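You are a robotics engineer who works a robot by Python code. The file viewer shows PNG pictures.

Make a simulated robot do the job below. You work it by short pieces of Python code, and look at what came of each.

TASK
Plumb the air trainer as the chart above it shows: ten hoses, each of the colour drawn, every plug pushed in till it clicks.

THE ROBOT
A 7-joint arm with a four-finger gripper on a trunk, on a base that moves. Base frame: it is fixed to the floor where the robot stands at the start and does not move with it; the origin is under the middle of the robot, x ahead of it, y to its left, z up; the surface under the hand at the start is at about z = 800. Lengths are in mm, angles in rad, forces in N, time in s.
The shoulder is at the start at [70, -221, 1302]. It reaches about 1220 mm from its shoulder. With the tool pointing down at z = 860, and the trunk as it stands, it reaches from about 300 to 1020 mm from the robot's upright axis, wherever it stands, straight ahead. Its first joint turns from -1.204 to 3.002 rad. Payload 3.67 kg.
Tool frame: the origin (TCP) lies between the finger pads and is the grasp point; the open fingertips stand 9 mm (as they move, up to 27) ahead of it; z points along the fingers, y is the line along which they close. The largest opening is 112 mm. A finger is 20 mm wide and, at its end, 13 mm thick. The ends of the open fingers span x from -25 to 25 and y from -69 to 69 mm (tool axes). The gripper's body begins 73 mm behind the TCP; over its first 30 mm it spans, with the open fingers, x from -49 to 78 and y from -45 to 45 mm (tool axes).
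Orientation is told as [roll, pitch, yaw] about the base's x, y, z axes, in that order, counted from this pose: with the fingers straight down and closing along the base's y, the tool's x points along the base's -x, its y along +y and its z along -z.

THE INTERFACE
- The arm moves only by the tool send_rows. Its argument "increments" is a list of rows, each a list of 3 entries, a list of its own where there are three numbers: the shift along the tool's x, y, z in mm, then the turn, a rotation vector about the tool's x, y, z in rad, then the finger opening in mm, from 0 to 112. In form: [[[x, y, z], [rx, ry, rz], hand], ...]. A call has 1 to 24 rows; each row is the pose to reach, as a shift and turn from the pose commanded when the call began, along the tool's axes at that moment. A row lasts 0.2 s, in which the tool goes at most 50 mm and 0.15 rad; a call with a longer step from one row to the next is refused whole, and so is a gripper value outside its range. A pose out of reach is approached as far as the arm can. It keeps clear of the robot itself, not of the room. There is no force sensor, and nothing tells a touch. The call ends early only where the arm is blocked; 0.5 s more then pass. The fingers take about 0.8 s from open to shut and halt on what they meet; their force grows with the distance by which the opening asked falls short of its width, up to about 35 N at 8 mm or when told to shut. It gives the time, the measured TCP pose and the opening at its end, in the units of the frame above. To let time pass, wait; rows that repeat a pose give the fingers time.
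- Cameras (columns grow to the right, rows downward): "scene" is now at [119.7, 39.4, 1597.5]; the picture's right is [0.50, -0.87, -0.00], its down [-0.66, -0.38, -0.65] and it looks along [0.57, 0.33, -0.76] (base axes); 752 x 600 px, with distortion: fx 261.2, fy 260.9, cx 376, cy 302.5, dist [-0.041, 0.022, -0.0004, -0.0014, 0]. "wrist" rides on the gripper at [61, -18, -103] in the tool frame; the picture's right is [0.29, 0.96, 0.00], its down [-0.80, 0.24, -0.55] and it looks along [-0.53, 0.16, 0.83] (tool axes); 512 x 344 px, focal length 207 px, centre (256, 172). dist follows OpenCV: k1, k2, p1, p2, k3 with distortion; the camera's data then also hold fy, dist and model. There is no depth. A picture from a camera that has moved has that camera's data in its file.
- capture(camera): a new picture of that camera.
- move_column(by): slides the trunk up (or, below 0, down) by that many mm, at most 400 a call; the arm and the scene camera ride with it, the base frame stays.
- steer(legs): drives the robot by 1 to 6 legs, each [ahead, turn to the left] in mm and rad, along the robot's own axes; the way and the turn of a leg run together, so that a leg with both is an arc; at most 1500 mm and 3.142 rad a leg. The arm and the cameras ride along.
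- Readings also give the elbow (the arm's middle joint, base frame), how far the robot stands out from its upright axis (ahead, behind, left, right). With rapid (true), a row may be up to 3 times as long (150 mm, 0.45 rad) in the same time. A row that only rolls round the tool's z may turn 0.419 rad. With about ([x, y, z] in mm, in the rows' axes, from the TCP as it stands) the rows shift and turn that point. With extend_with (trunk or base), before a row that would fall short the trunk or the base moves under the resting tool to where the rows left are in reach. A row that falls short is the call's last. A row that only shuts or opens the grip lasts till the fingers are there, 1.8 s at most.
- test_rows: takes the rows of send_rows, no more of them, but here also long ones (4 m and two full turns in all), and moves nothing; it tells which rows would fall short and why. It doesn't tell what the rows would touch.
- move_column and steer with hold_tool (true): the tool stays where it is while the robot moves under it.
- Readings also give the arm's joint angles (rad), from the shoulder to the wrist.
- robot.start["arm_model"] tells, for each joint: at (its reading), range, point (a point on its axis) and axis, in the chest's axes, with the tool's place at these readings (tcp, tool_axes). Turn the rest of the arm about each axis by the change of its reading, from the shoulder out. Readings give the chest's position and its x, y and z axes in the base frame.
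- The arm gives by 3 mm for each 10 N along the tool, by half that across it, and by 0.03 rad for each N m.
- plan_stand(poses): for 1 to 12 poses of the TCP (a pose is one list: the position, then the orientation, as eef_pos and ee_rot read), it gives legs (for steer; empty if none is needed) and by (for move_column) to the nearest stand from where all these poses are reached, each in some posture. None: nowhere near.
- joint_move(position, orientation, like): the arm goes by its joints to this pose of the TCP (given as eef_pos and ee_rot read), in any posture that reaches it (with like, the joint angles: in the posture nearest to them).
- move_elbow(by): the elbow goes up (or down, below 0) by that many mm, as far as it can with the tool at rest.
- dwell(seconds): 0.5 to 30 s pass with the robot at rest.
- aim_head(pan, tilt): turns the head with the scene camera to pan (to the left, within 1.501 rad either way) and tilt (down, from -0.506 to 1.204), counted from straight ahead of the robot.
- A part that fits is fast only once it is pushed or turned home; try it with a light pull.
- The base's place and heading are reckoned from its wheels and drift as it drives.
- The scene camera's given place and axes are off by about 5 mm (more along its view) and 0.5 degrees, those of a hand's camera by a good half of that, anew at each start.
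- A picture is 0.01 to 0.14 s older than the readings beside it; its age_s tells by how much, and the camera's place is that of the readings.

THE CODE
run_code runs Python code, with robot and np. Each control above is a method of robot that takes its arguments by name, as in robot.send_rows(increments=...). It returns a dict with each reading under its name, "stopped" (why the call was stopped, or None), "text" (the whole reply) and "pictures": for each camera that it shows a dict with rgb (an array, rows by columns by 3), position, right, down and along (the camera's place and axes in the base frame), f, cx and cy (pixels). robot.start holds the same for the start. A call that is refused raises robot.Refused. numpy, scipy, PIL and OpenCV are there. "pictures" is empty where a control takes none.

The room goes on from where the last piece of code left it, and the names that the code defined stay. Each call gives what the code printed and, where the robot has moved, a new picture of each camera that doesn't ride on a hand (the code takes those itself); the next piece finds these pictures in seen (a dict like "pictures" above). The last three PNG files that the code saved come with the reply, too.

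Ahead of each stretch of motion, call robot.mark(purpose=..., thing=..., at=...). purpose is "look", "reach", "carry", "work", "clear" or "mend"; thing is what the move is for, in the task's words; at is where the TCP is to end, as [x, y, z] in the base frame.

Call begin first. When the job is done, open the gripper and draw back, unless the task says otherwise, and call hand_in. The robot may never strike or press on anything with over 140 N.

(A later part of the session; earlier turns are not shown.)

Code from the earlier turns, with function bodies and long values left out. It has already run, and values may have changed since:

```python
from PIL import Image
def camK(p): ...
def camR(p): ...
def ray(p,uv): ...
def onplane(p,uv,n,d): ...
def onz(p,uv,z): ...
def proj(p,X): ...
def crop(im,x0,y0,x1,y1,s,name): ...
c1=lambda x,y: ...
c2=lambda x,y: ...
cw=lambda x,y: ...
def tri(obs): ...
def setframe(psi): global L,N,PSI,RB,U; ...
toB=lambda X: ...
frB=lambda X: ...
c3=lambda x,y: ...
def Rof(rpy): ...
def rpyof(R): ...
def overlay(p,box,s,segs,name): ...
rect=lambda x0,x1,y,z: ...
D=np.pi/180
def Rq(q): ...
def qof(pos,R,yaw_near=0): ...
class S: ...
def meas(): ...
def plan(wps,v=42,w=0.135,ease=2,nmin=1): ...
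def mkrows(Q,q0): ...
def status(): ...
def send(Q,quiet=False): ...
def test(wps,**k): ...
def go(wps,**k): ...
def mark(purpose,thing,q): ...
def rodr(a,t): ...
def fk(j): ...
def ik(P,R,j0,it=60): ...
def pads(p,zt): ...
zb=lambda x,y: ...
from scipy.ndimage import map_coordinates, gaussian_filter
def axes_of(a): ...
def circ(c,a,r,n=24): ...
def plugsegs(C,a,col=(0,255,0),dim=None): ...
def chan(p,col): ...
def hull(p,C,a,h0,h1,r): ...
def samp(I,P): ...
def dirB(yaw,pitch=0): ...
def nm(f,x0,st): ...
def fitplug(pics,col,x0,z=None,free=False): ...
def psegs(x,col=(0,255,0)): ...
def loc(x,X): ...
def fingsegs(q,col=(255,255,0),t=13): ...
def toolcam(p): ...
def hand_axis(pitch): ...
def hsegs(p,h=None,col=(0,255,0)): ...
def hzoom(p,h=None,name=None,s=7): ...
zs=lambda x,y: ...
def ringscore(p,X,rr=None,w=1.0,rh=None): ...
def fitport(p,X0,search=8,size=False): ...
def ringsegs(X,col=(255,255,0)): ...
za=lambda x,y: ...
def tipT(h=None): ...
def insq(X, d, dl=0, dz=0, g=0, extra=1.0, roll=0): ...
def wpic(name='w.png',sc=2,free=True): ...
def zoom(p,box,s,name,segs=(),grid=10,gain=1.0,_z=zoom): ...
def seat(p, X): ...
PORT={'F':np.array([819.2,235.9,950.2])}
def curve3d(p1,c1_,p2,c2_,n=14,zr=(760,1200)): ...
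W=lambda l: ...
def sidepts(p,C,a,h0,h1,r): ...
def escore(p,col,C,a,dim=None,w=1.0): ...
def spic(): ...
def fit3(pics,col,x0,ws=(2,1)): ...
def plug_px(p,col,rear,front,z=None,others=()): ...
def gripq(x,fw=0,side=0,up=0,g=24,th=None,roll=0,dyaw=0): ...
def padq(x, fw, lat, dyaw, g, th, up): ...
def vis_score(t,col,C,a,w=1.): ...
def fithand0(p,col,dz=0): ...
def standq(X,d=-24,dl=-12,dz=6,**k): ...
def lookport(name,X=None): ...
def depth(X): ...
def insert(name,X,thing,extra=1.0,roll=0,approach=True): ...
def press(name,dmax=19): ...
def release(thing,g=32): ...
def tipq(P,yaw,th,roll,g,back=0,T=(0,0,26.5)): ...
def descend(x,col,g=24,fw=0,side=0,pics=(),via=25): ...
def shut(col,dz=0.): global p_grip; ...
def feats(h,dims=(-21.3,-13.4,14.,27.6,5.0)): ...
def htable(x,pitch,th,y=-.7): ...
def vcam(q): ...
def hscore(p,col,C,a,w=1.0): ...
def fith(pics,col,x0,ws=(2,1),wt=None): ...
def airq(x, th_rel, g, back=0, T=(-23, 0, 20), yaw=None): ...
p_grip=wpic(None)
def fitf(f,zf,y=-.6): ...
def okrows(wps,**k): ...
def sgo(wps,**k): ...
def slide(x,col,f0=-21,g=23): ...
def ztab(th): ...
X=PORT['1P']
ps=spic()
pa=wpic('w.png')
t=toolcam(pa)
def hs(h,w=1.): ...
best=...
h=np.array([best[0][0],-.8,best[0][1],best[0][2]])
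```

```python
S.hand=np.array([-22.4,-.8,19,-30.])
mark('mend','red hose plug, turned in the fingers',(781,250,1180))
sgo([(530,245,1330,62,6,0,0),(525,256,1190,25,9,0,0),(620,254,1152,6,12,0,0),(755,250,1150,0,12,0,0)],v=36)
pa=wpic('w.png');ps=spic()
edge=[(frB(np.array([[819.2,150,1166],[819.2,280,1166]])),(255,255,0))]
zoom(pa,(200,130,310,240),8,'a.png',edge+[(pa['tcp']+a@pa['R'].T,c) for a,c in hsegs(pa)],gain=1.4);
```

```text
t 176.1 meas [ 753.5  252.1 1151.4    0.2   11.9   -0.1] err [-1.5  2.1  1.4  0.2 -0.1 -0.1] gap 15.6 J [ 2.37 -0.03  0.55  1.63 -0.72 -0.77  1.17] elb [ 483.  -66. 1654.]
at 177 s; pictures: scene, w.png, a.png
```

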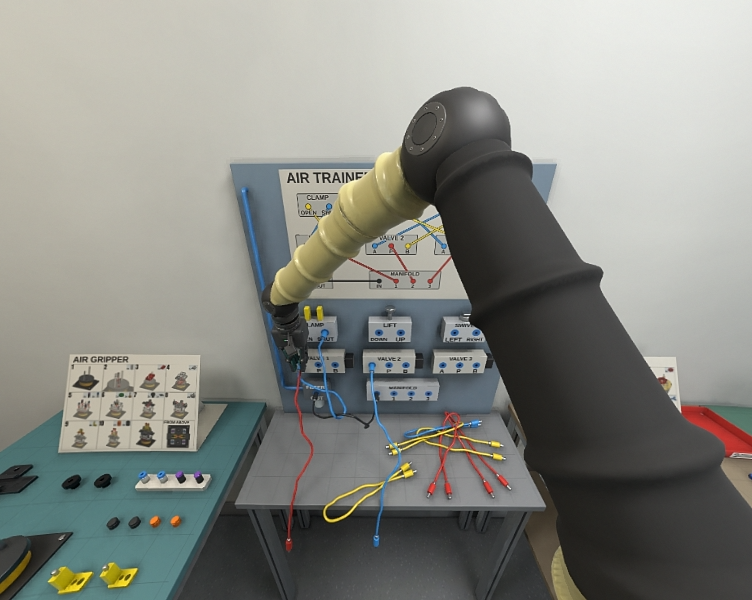

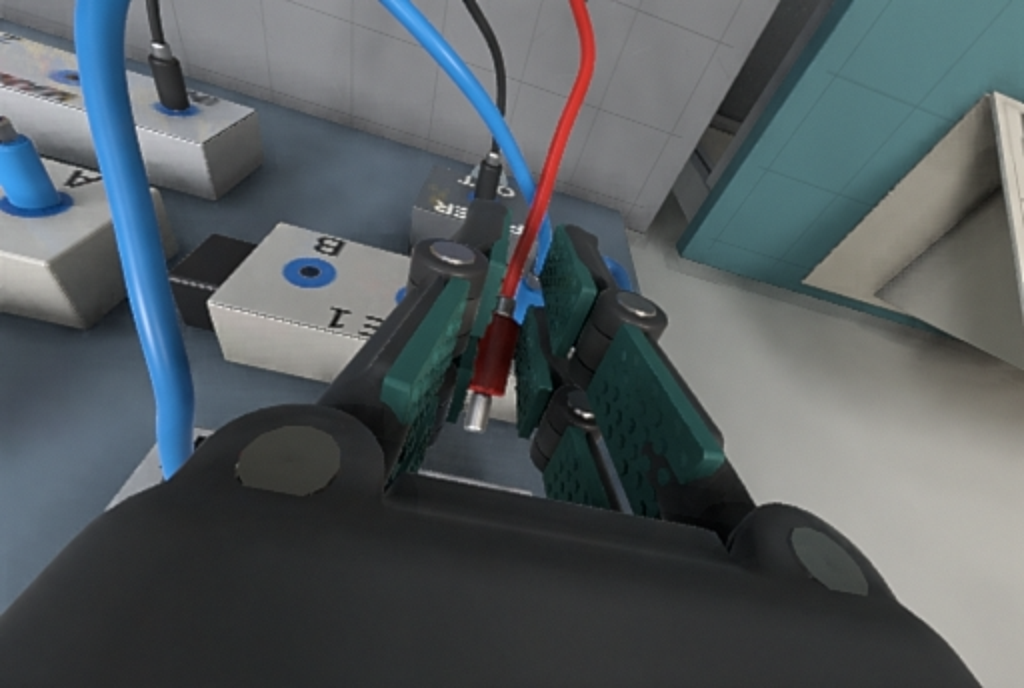

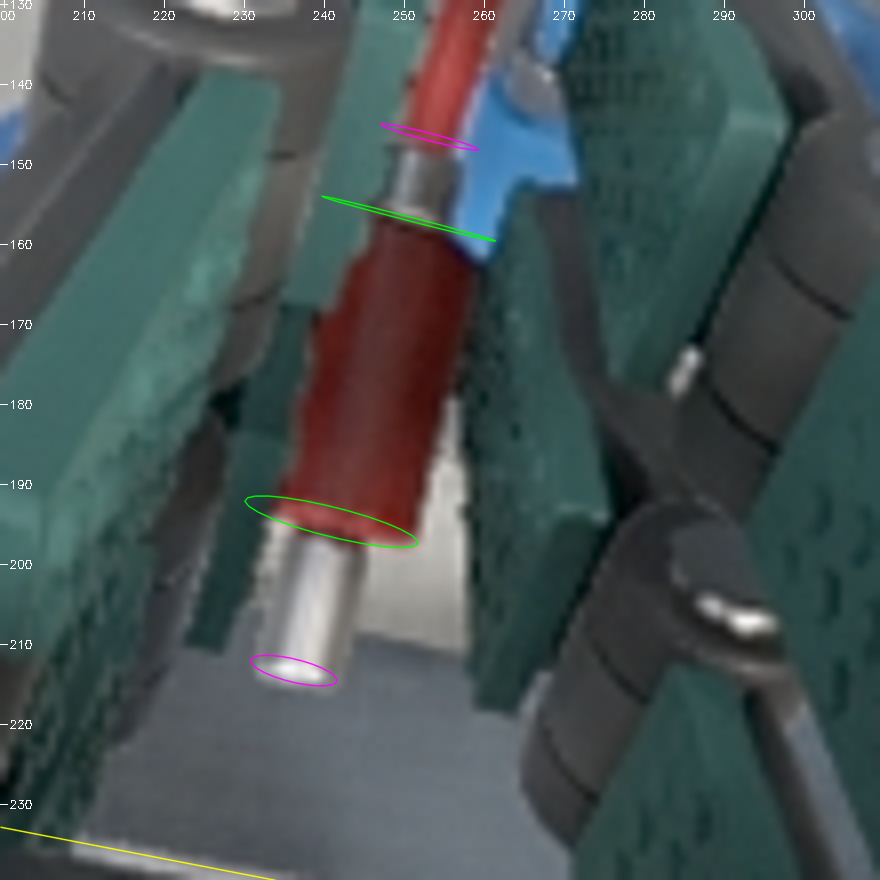

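```python
def arcq(p,dz=0): return np.array([827.2-(32*np.cos(p*D)-4*np.sin(p*D)+26.4),249,1166-(32*np.sin(p*D)+4*np.cos(p*D)-15.8)+dz,0,16,0,0])
send([(np.r_[S.q,0]*.7+arcq(62,-6)*.3),(np.r_[S.q,0]*.3+arcq(62,-6)*.7),arcq(62,-6),arcq(62,-5)]+[arcq(p) for p in(62,55,47,39,31,23,15,8,4,4)])
pa=wpic('w.png',free=False)
zoom(pa,(215,135,290,225),10,'a.png',gain=1.5);
```

```text
t 180.1 meas [ 768.7  249.4 1174.4   -0.1   15.5   -0.1] err [-0.4  0.4 -1.2 -0.1 -0.5 -0.1] gap 15.6 J [ 2.41 -0.04  0.53  1.63 -0.74 -0.76  1.19] elb [ 473.  -64. 1667.]
at 181 s; pictures: scene, w.png, a.png
```

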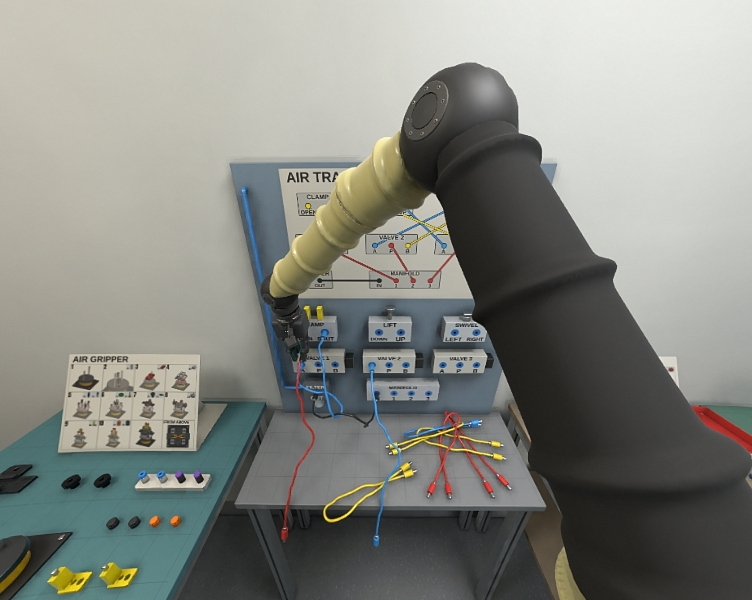

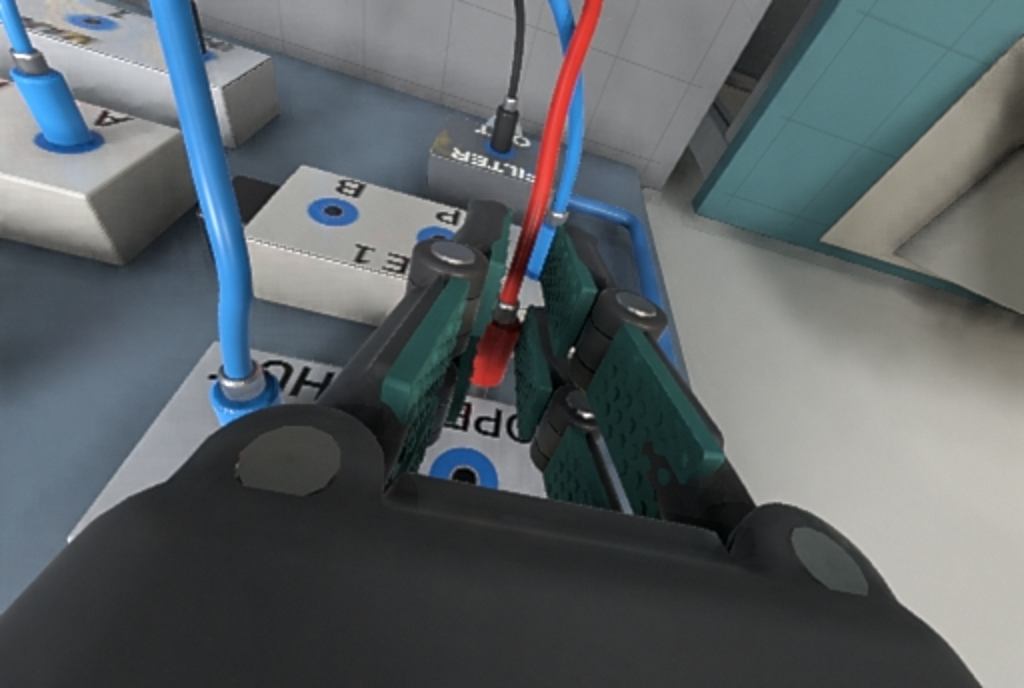

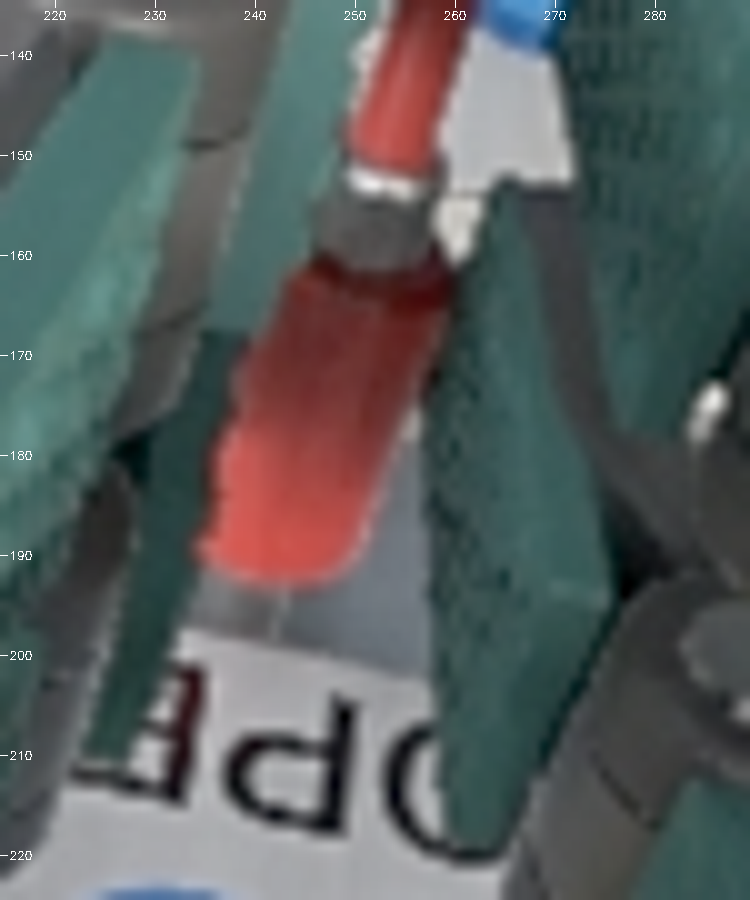

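```python
q=np.r_[S.q,0]
send([q+[1.5,0,1,0,0,0,0],q+[2,0,2.8,0,0,0,0],q+[2,0,2.8,0,0,0,0]])
pb=wpic(None,free=False);p_grip=pb
print('tip z in tool from the edge',(pb['q'][2]-1162+50*np.sin(pb['q'][4]*D))/np.cos(pb['q'][4]*D))
S.hand=np.array([-22.5,-.8,24.2,10.])
X=PORT['1P']
mark('carry','red hose plug to VALVE 1 P',insq(X,0,roll=-22))
qs=insq(X,-24,-8,10,extra=0,roll=-22);print(qs)
sgo([q+[-6,0,-1,0,0,0,0],q+[-26,-2,-15,0,-2,-4,0],qs],v=25)
pa,X2,X3=lookport('1P');zoom(pa,(220,140,280,215),11,'b.png',gain=1.4);
```

```text
t 181.3 meas [ 772.   249.9 1177.9   -0.1   15.6   -0.1] err [ 0.8  0.9 -0.5 -0.1 -0.4 -0.1] gap 15.6 J [ 2.41 -0.04  0.53  1.62 -0.74 -0.76  1.18] elb [ 473.  -65. 1667.] 
tip z in tool from the edge 30.596929781770157
[ 740.906  214.221 1103.375    0.3     10.     -22.       0.   ]
t 183.3 meas [ 741.7  214.6 1101.9    0.2   10.   -22.2] err [ 0.8  0.4 -1.5 -0.1  0.  -0.2] gap 15.6 J [ 2.32 -0.19  0.46  1.57 -0.74 -1.02  1.16] elb [ 475.   15. 1621.] 
1P prior [ 819.3  214.3 1075.2] on face [ 819.3  215.6 1075.5] on row [ 819.8  215.6 1075.2] score 100
hand shift [ 0.7 -0.7  3.6] 26
at 184 s; pictures: scene, w.png, a.png, b.png
```

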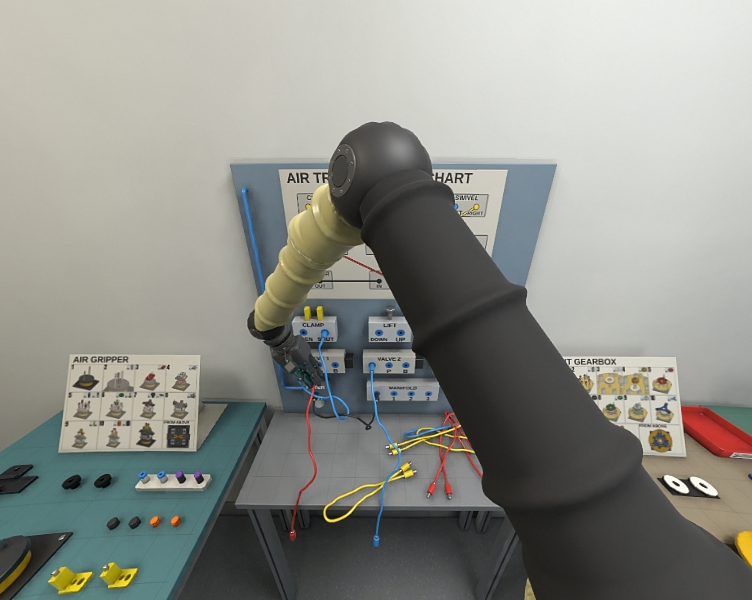

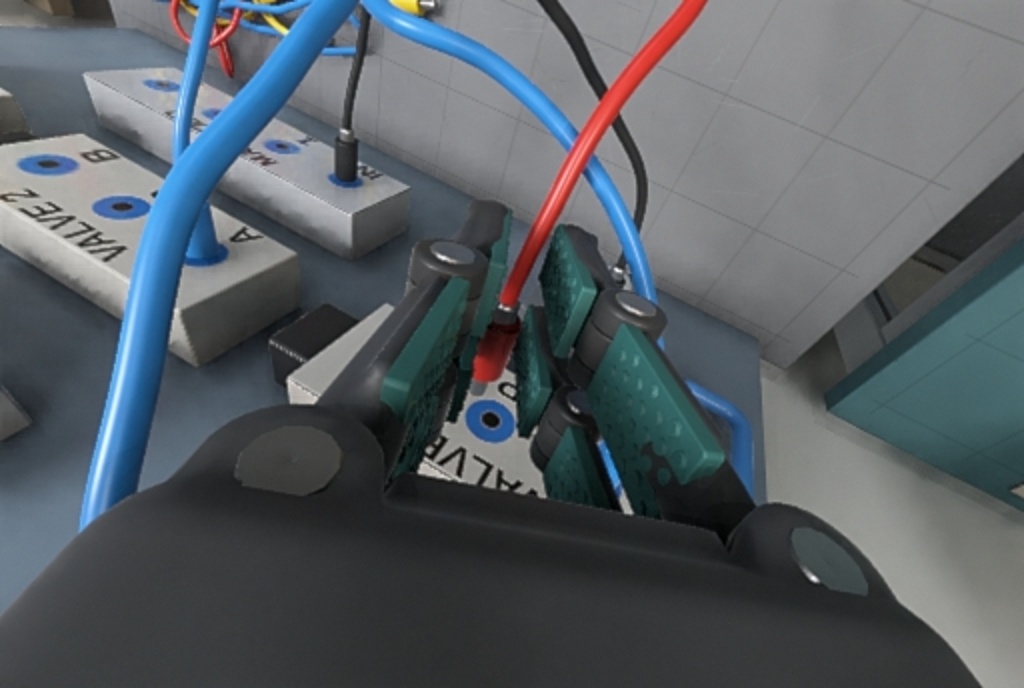

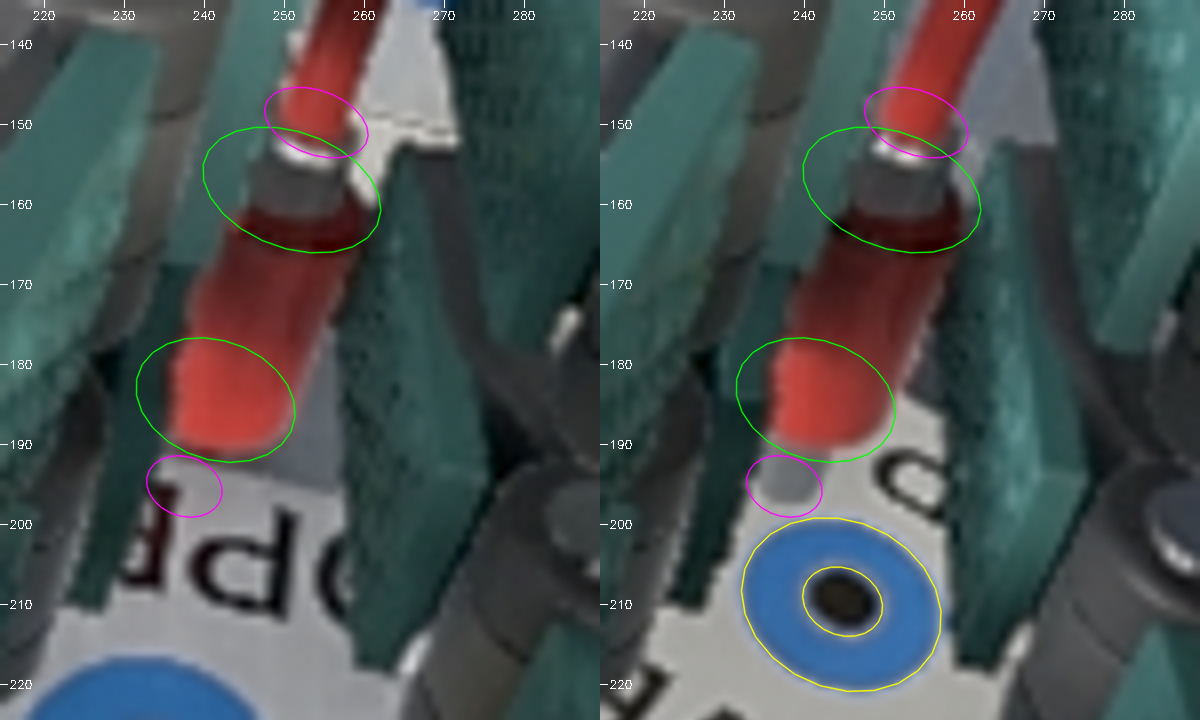

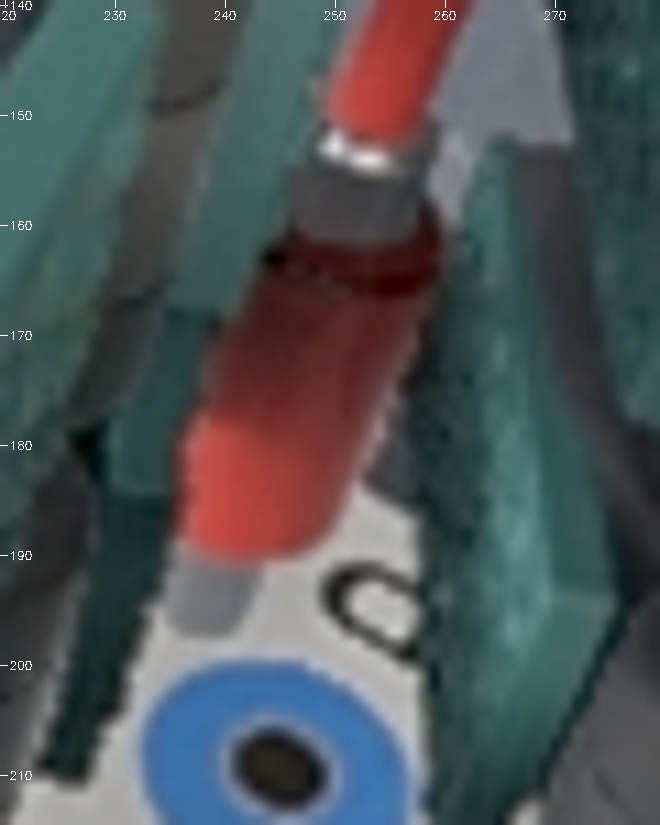

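```python
fitf([153.7,161.8,166.3,190.6,197.5],lambda x,p:30.7-28*np.sin(p*D),y=-1.1)
insert('1P',np.array([819.5,215.2,1075.2]),'red hose plug into VALVE 1 P',extra=.5,roll=-22)
```

```text
hand [-22.5  -1.1  25.8  10.1] [-0.1  0.2 -0.1  0.1 -0.1] tip [-50.1  -1.1  30.7]
entry: tip at [1.4 0.2 0.9]
pressed: tip at [10.2  0.7  1.1] seat (np.float64(12.8), np.float64(33.7)) tilt err -0.9
pulled to 6.4 : tip at [ 8.8 -0.5  1.3] seat (np.float64(11.2), np.float64(40.1))
HOLDS port est [ 816.5  215.3 1076.4]
at 190 s; pictures: scene, a.png
```

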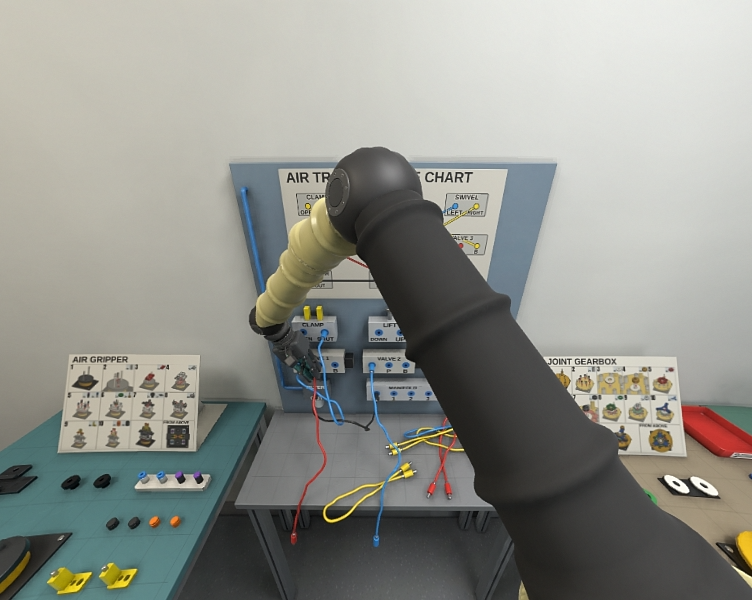

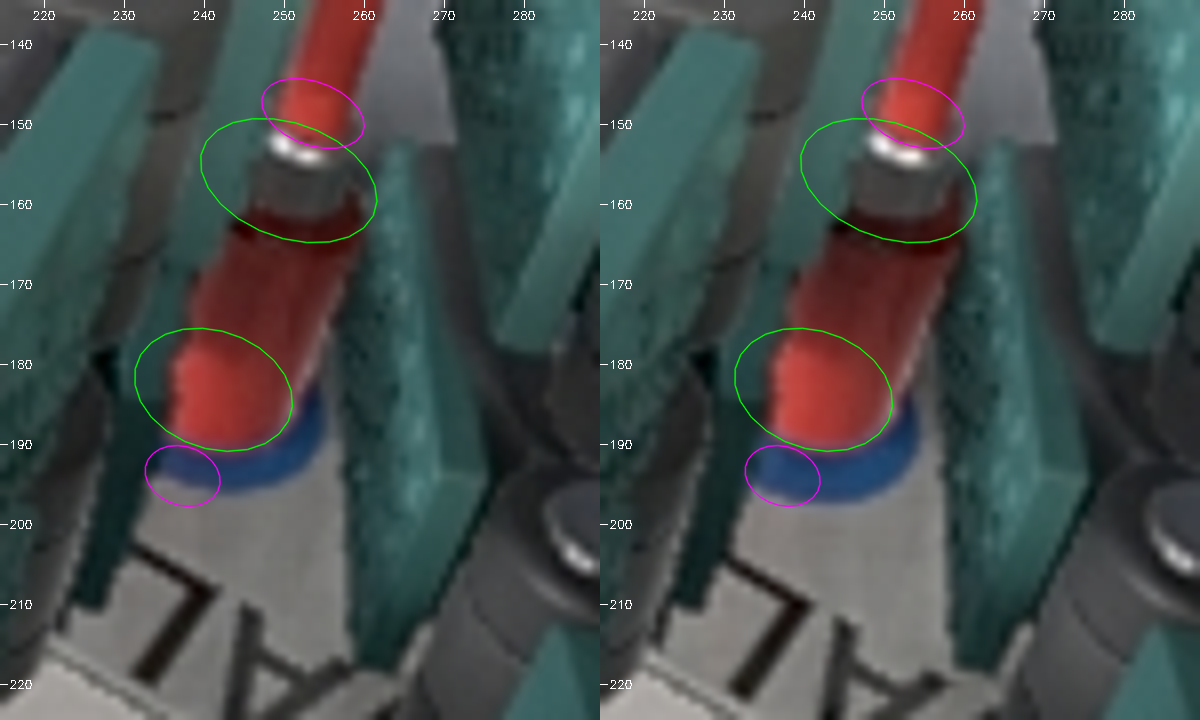

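```python
X=S.X
send([insq(X,5,**S.k2),insq(X,4.2,**S.k2),insq(X,4.2,**S.k2),insq(X,4.2,**S.k2)])
p=wpic(None,free=False);print(depth(X).round(1),seat(p,X))
hzoom(p,name='a.png',s=9);
```

```text
t 190.7 meas [ 772.6  225.6 1094.9    0.    10.7  -22.2] err [ 3.7  1.7  0.3 -0.3  0.5 -0.2] gap 15.6 J [ 2.27 -0.2   0.44  1.48 -0.74 -1.05  1.13] elb [ 491.   23. 1602.] 
[8.  1.5 0.8] (np.float64(10.1), np.float64(38.1))
at 191 s; pictures: scene, a.png
```

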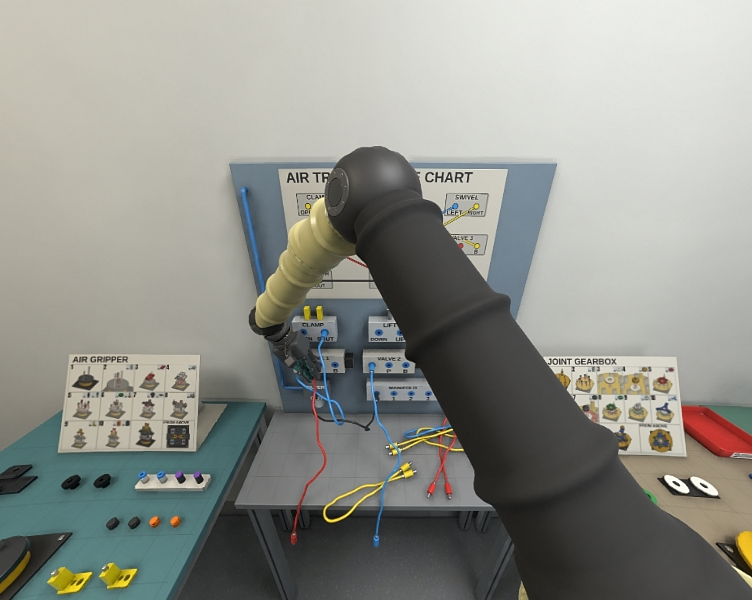

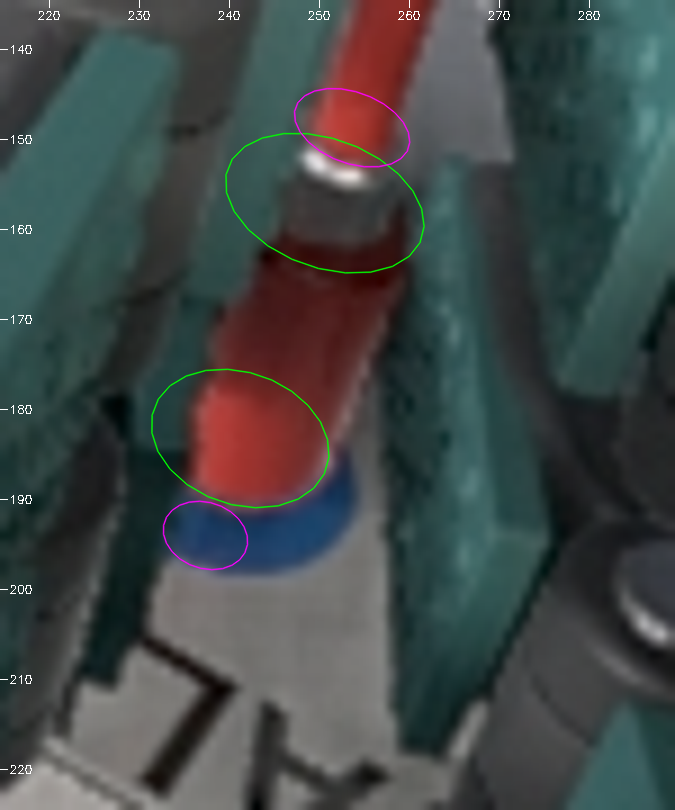

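```python
def prof(p,u0=243.,v0=193.,half=2.5):
    # colour profile along the plug's top line, through shoulder and ring
    s_=np.arange(-45,16,.1);d=np.array([-.33,.944]);n=np.array([.944,.33])
    P=np.array([u0,v0])+s_[:,None,None]*d+np.linspace(-half,half,7)[None,:,None]*n
    I=p['rgb'].astype(float);return s_,np.stack([map_coordinates(I[...,c],[P[...,1],P[...,0]],order=3).mean(1) for c in range(3)],1)
def shift(pa_,pb_,lo,hi):
    s_,A=prof(pa_);_,B=prof(pb_);m=(s_>=lo)&(s_<=hi);gA=np.gradient(A,axis=0);gB=np.gradient(B,axis=0)
    ks=np.arange(-35,36);idx=np.where(m)[0]
    sc=[(gA[idx]*gB[np.clip(idx+k,0,len(s_)-1)]).sum()/np.linalg.norm(gB[np.clip(idx+k,0,len(s_)-1)]) for k in ks];return ks[np.argmax(sc)]*.1
ids=[p['id'] for p in S.pics if 'cmd' in p and p['cmd'][0]>765 and abs(p['cmd'][3])<1 and p['gap']<17]
for i in ids: p=S.pics[i];print(i,p['cmd'].round(1),(p['m']-p['cmd']).round(1))
```

```text
11 [770.4 237.2 968.7   0.3   7.2   0. ] [-6.7 -0.3 -1.4  0.5 -0.9 -0.2]
12 [765.2 236.9 972.1   0.3   7.2   0. ] [-0.7  0.2 -0.2 -0.1 -0.2 -0.1]
13 [771.7 236.3 972.1   0.3   7.2   0. ] [-1.3 -1.  -2.1  0.2 -0.2 -0.1]
14 [779.7 236.3 972.1   0.3   7.2   0. ] [-3.7 -0.1 -1.8  0.  -0.5 -0.3]
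15 [782.7 236.3 970.4   0.3   7.2   0. ] [-5.4 -0.5  0.1  0.  -0.5 -0.3]
16 [784.9 236.3 969.5   0.3   8.2   0. ] [-7.7 -0.4  0.6  0.2 -1.1 -0.3]
17 [774.4 236.3 970.9   0.3   6.7   0. ] [ 2.8 -0.3 -0.7  0.1  0.3 -0.3]
27 [ 783.7  270.9 1095.     0.3    8.     0. ] [-5.7 -0.9  0.6  0.  -0.6 -0.1]
28 [ 774.1  270.9 1095.4    0.3    7.6    0. ] [ 3.7 -0.7 -0.1  0.1  0.2 -0.2]
38 [781.8  25.4 965.7   0.3  14.7   0. ] [-7.  -0.2  0.2  0.3 -0.7 -0.2]
39 [770.9  25.4 966.1   0.3  14.3   0. ] [ 4.1 -0.   0.7  0.  -0.  -0.1]
47 [ 782.6  182.3 1214.9    0.3   12.6    0. ] [-4.1  0.8 -0.2  0.1 -0.8 -0.2]
48 [ 774.6  182.3 1215.3    0.3   12.2    0. ] [ 3.8  0.7 -1.1  0.1  0.2 -0.1]
56 [ 784.1   40.  1094.4    0.3    9.9    0. ] [-4.8  0.9  0.9  0.4 -0.4 -0.1]
57 [ 775.5   40.  1094.8    0.3    9.5    0. ] [ 3.7  0.  -0.9 -0.   0.3  0.1]
64 [ 769.2  249.  1175.6    0.    16.     0. ] [-0.4  0.4 -1.2 -0.1 -0.5 -0.1]
65 [ 771.2  249.  1178.4    0.    16.     0. ] [ 0.8  0.9 -0.5 -0.1 -0.4 -0.1]
67 [ 783.6  223.8 1094.2    0.3   10.6  -22. ] [-8.4  1.3  1.9 -0.2 -0.9 -0.2]
68 [ 771.1  223.9 1094.6    0.3   10.2  -22. ] [ 2.3 -0.4  1.  -0.2  0.4 -0.2]
69 [ 768.9  223.9 1094.6    0.3   10.2  -22. ] [ 3.7  1.7  0.3 -0.3  0.5 -0.2]
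at 191 s; pictures: none, as the robot has not moved
```

```python
def rel(a,b):
    A,B=(S.pics[a],S.pics[b]) if isinstance(a,int) else (a,b)
    s_,Pf=prof(A);g=np.linalg.norm(np.gradient(Pf,axis=0),axis=1)
    m=(s_>3)&(s_<11);re=s_[m][g[m].argmax()];m=(s_>re-8.5)&(s_<re-3.5);fe=s_[m][g[m].argmax()]
    return dict(rear=round(shift(A,B,-42,-20),1),front=round(shift(A,B,fe-1.5,fe+1.5),1),ring=round(shift(A,B,re-1.5,re+2.5),1),gap=round(re-fe,1))
for n_,a,b in [('F',16,17),('F15',15,16),('F14',14,16),('1A',27,28),('IN',38,39),('CS',47,48),('2A',56,57),('1P',67,68),('1P',67,69)]: print(n_,rel(a,b))
Image.fromarray(np.vstack([np.hstack([zoom(S.pics[i],(228,178,262,208),9,None,gain=1.5,grid=0) for i in r_]) for r_ in ((16,27,38,47,56,67),(17,28,39,48,57,69))])).save('a.png')
```

```text
F {'rear': np.float64(0.0), 'front': np.float64(0.0), 'ring': np.float64(0.0), 'gap': np.float64(5.6)}
F15 {'rear': np.float64(-0.1), 'front': np.float64(0.0), 'ring': np.float64(0.1), 'gap': np.float64(5.7)}
F14 {'rear': np.float64(-0.1), 'front': np.float64(0.0), 'ring': np.float64(-1.6), 'gap': np.float64(6.8)}
1A {'rear': np.float64(0.0), 'front': np.float64(0.0), 'ring': np.float64(0.2), 'gap': np.float64(5.7)}
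IN {'rear': np.float64(0.4), 'front': np.float64(-0.3), 'ring': np.float64(0.7), 'gap': np.float64(5.3)}
CS {'rear': np.float64(0.0), 'front': np.float64(0.0), 'ring': np.float64(0.1), 'gap': np.float64(6.2)}
2A {'rear': np.float64(0.0), 'front': np.float64(0.0), 'ring': np.float64(0.5), 'gap': np.float64(5.1)}
1P {'rear': np.float64(0.0), 'front': np.float64(-0.3), 'ring': np.float64(1.5), 'gap': np.float64(5.1)}
1P {'rear': np.float64(0.0), 'front': np.float64(-0.3), 'ring': np.float64(2.4), 'gap': np.float64(5.1)}
at 191 s; pictures: a.png
```

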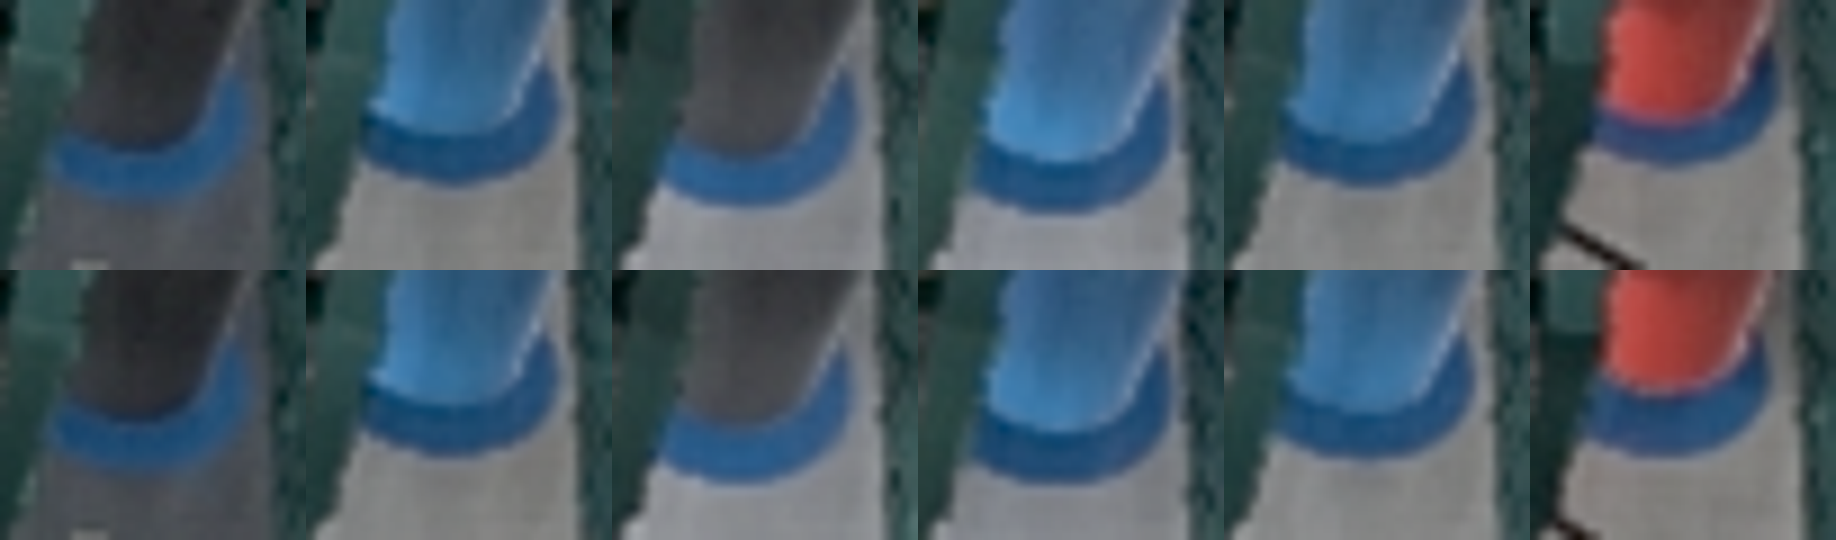

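```python
for d in(2.4,0.6):
    send([insq(X,d,**S.k2)]*3,quiet=True)
    p=wpic(None,free=False);print(d,depth(X).round(1),seat(p,X),(p['m']-p['cmd']).round(1))
    if depth(X)[0]-d>4.8: break
hzoom(p,name='a.png',s=9);
```

```text
2.4 [ 2.9  0.3 -0. ] (np.float64(4.0), np.float64(45.0)) [ 0.4  0.2 -0.4 -0.   0.4 -0.1]
0.6 [-0.2  0.2  1.2] (np.float64(1.2), np.float64(46.9)) [-0.8  0.3  1.1 -0.   0.1 -0.1]
at 193 s; pictures: scene, a.png
```

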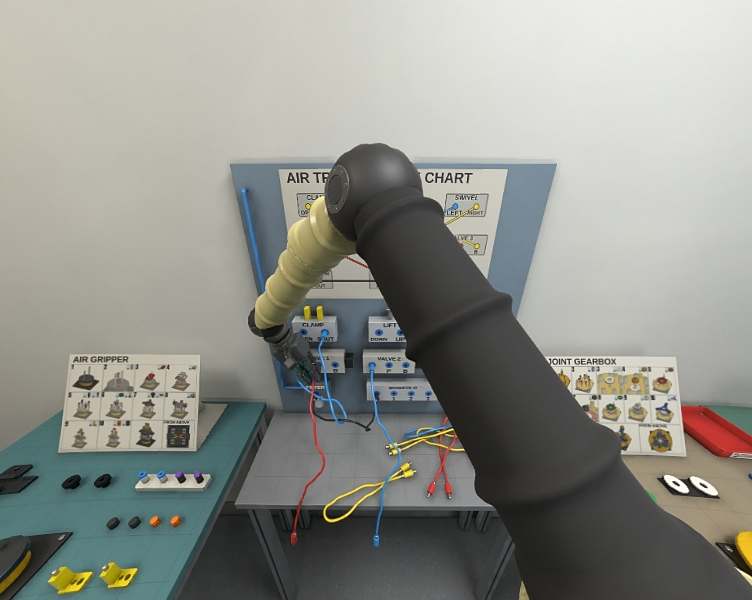

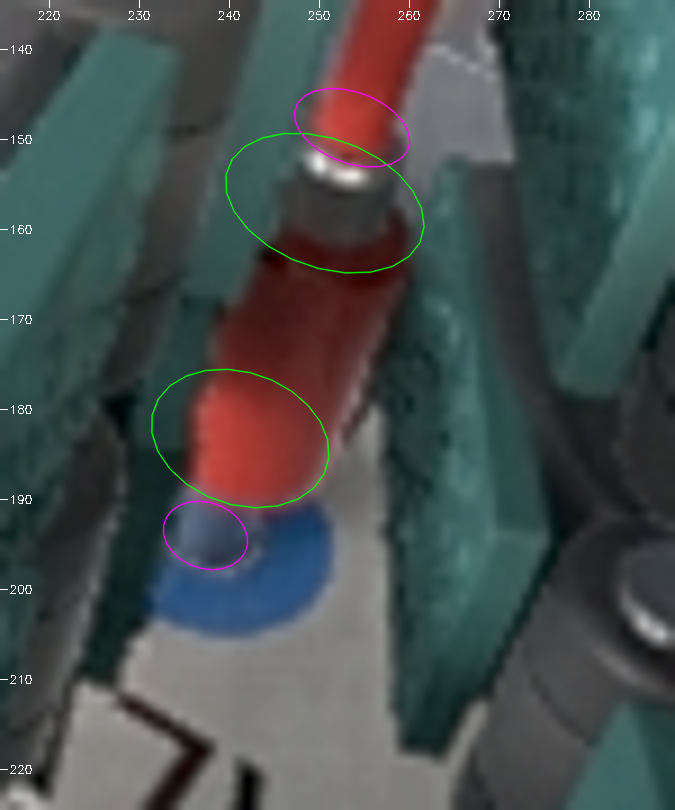

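```python
S.hand=S.hand+[-1.3,0,1.1,0];k=dict(extra=0.2,roll=-22);S.k=k
mark('mend','red hose plug into VALVE 1 P',insq(X,12.5,**k))
send([insq(X,d,**k) for d in(-3,-6,-6,-3,0,3,6,9,9)],quiet=True)
def probe(d,k,n=3):
    send([insq(X,d,**k)]*n,quiet=True);p=wpic(None,free=False);e=depth(X)
    print('cmd',d,'tip',e.round(1),'lag',round(d-e[0],1),'seat',seat(p,X)[0],'tilt',round((p['m']-p['cmd'])[4],1));return p
print(depth(X).round(1))
pp=[probe(d,k) for d in(12,14.5,17,19.5)]
print(rel(pp[-2],pp[-1]))
```

```text
[5.  0.4 0.3]
cmd 12 tip [7.3 0.2 1.2] lag 4.7 seat 7.9 tilt -0.4
cmd 14.5 tip [ 8.4  0.  -0. ] lag 6.1 seat 9.2 tilt -0.5
cmd 17 tip [12.5  1.4 -1.3] lag 4.5 seat 13.2 tilt -0.4
cmd 19.5 tip [12.5  1.4 -1.4] lag 7.0 seat 13.2 tilt -1.0
{'rear': np.float64(0.0), 'front': np.float64(-0.1), 'ring': np.float64(-0.2), 'gap': np.float64(5.2)}
at 198 s; pictures: scene
```

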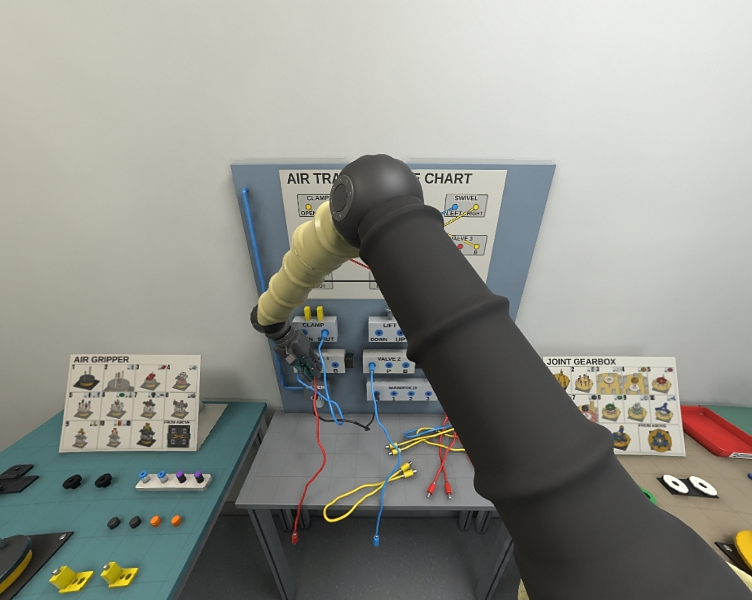

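```python
k2=dict(k,extra=0)
send([insq(X,15,**k2),insq(X,12,**k2)],quiet=True)
for d in(9.5,8,6.8):
    p=probe(d,k2);r_=rel(pp[-1],p);print(r_)
    if r_['ring']-r_['front']>1.0: break
hzoom(p,name='a.png',s=9);
```

```text
cmd 9.5 tip [12.4  1.6 -1.2] lag -2.9 seat 13.2 tilt 0.4
{'rear': np.float64(0.0), 'front': np.float64(-0.1), 'ring': np.float64(0.3), 'gap': np.float64(5.0)}
cmd 8 tip [12.3 -0.4  0.7] lag -4.3 seat 12.1 tilt 0.5
{'rear': np.float64(0.0), 'front': np.float64(-0.1), 'ring': np.float64(1.2), 'gap': np.float64(5.0)}
at 200 s; pictures: scene, a.png
```

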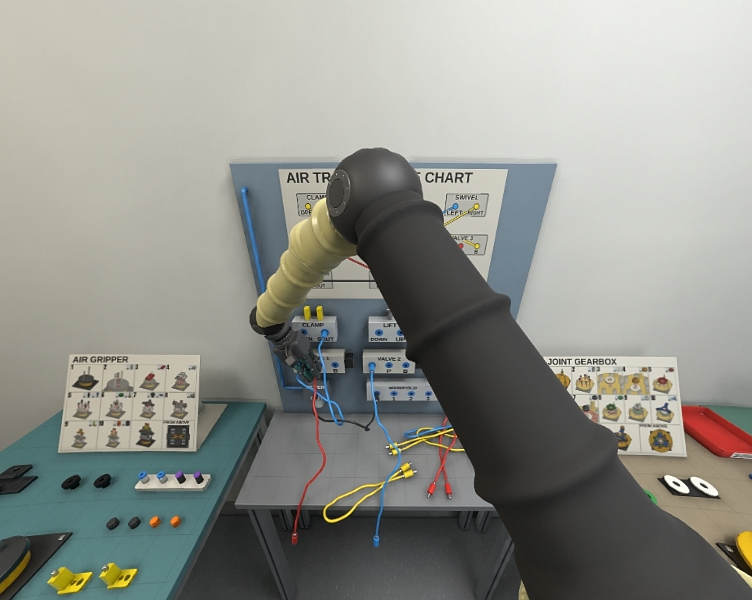

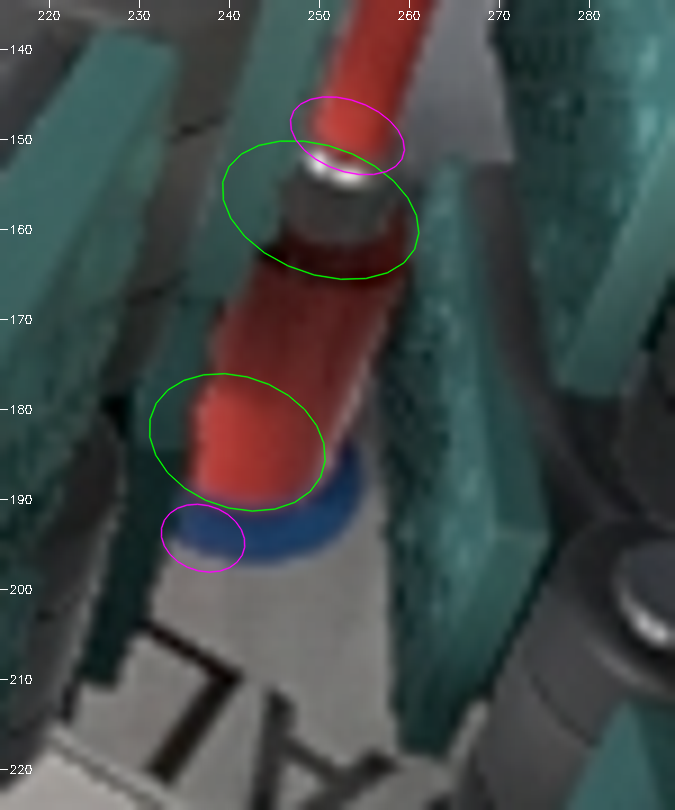

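```python
for d in(10.5,12):
    p=probe(d,k2);print(rel(pp[-1],p))
```

```text
cmd 10.5 tip [12.3 -0.2  0.6] lag -1.8 seat 12.1 tilt 0.3
{'rear': np.float64(0.0), 'front': np.float64(-0.1), 'ring': np.float64(1.2), 'gap': np.float64(5.0)}
cmd 12 tip [12.3 -0.5  0.6] lag -0.3 seat 12.0 tilt 0.1
{'rear': np.float64(0.0), 'front': np.float64(-0.1), 'ring': np.float64(1.1), 'gap': np.float64(5.0)}
at 202 s; pictures: scene
```

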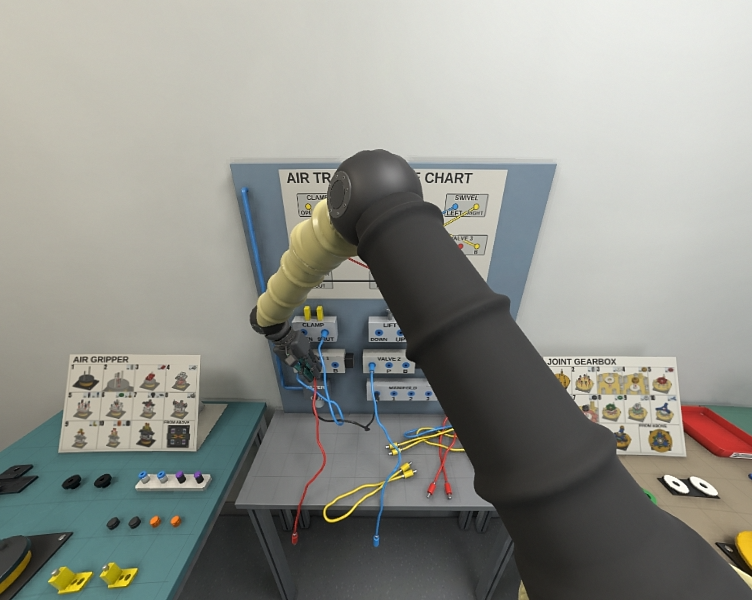

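```python
send([insq(X,9,**k2)],quiet=True)
for d in(6.5,5):
    p=probe(d,k2);r_=rel(pp[-1],p);print(r_)
    if depth(X)[0]<9: break
hzoom(p,name='a.png',s=9);
```

```text
cmd 6.5 tip [9.5 0.3 1.2] lag -3.0 seat 10.5 tilt 0.4
{'rear': np.float64(0.0), 'front': np.float64(0.3), 'ring': np.float64(2.5), 'gap': np.float64(5.0)}
cmd 5 tip [ 6.5 -0.4  0.7] lag -1.5 seat 6.4 tilt 0.3
{'rear': np.float64(0.0), 'front': np.float64(-0.2), 'ring': np.float64(-2.0), 'gap': np.float64(5.0)}
at 204 s; pictures: scene, a.png
```

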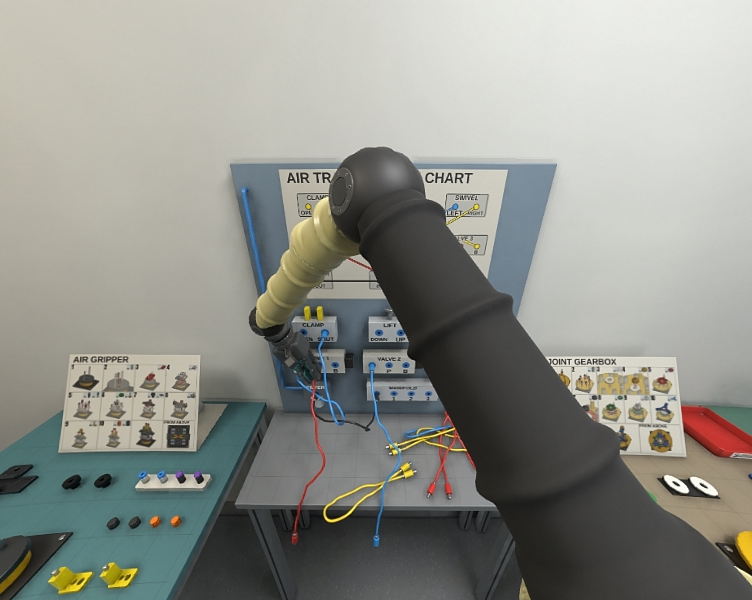

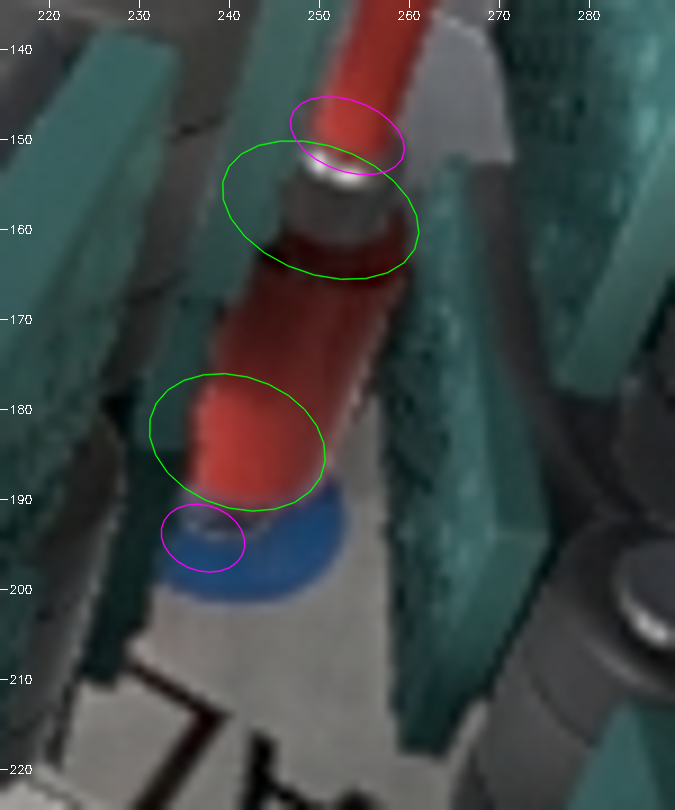

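```python
send([insq(X,d,**k) for d in(2,-2,-6,-6,-3,0,3,6,9,12,15,17.5)],quiet=True)
pp=[probe(18.5,k)]
for d in(21,23,25):
    pp.append(probe(d,k,4));r_=rel(pp[0],pp[-1]);print(r_)
    if r_['rear']<-1.5: break
Image.fromarray(np.hstack([hzoom(pp[0],s=8),hzoom(pp[-1],s=8)])).save('a.png')
```

```text
cmd 18.5 tip [12.4  0.   0.3] lag 6.1 seat 13.0 tilt -0.9
cmd 21 tip [12.5 -0.   0.4] lag 8.5 seat 13.0 tilt -1.0
{'rear': np.float64(0.0), 'front': np.float64(0.0), 'ring': np.float64(-0.1), 'gap': np.float64(5.3)}
cmd 23 tip [12.5 -0.1  0.1] lag 10.5 seat 13.0 tilt -1.4
{'rear': np.float64(0.0), 'front': np.float64(0.1), 'ring': np.float64(-0.2), 'gap': np.float64(5.3)}
cmd 25 tip [12.7 -0.   0.2] lag 12.3 seat 13.1 tilt -1.4
{'rear': np.float64(-0.1), 'front': np.float64(-0.1), 'ring': np.float64(-0.3), 'gap': np.float64(5.3)}
at 210 s; pictures: scene, a.png
```

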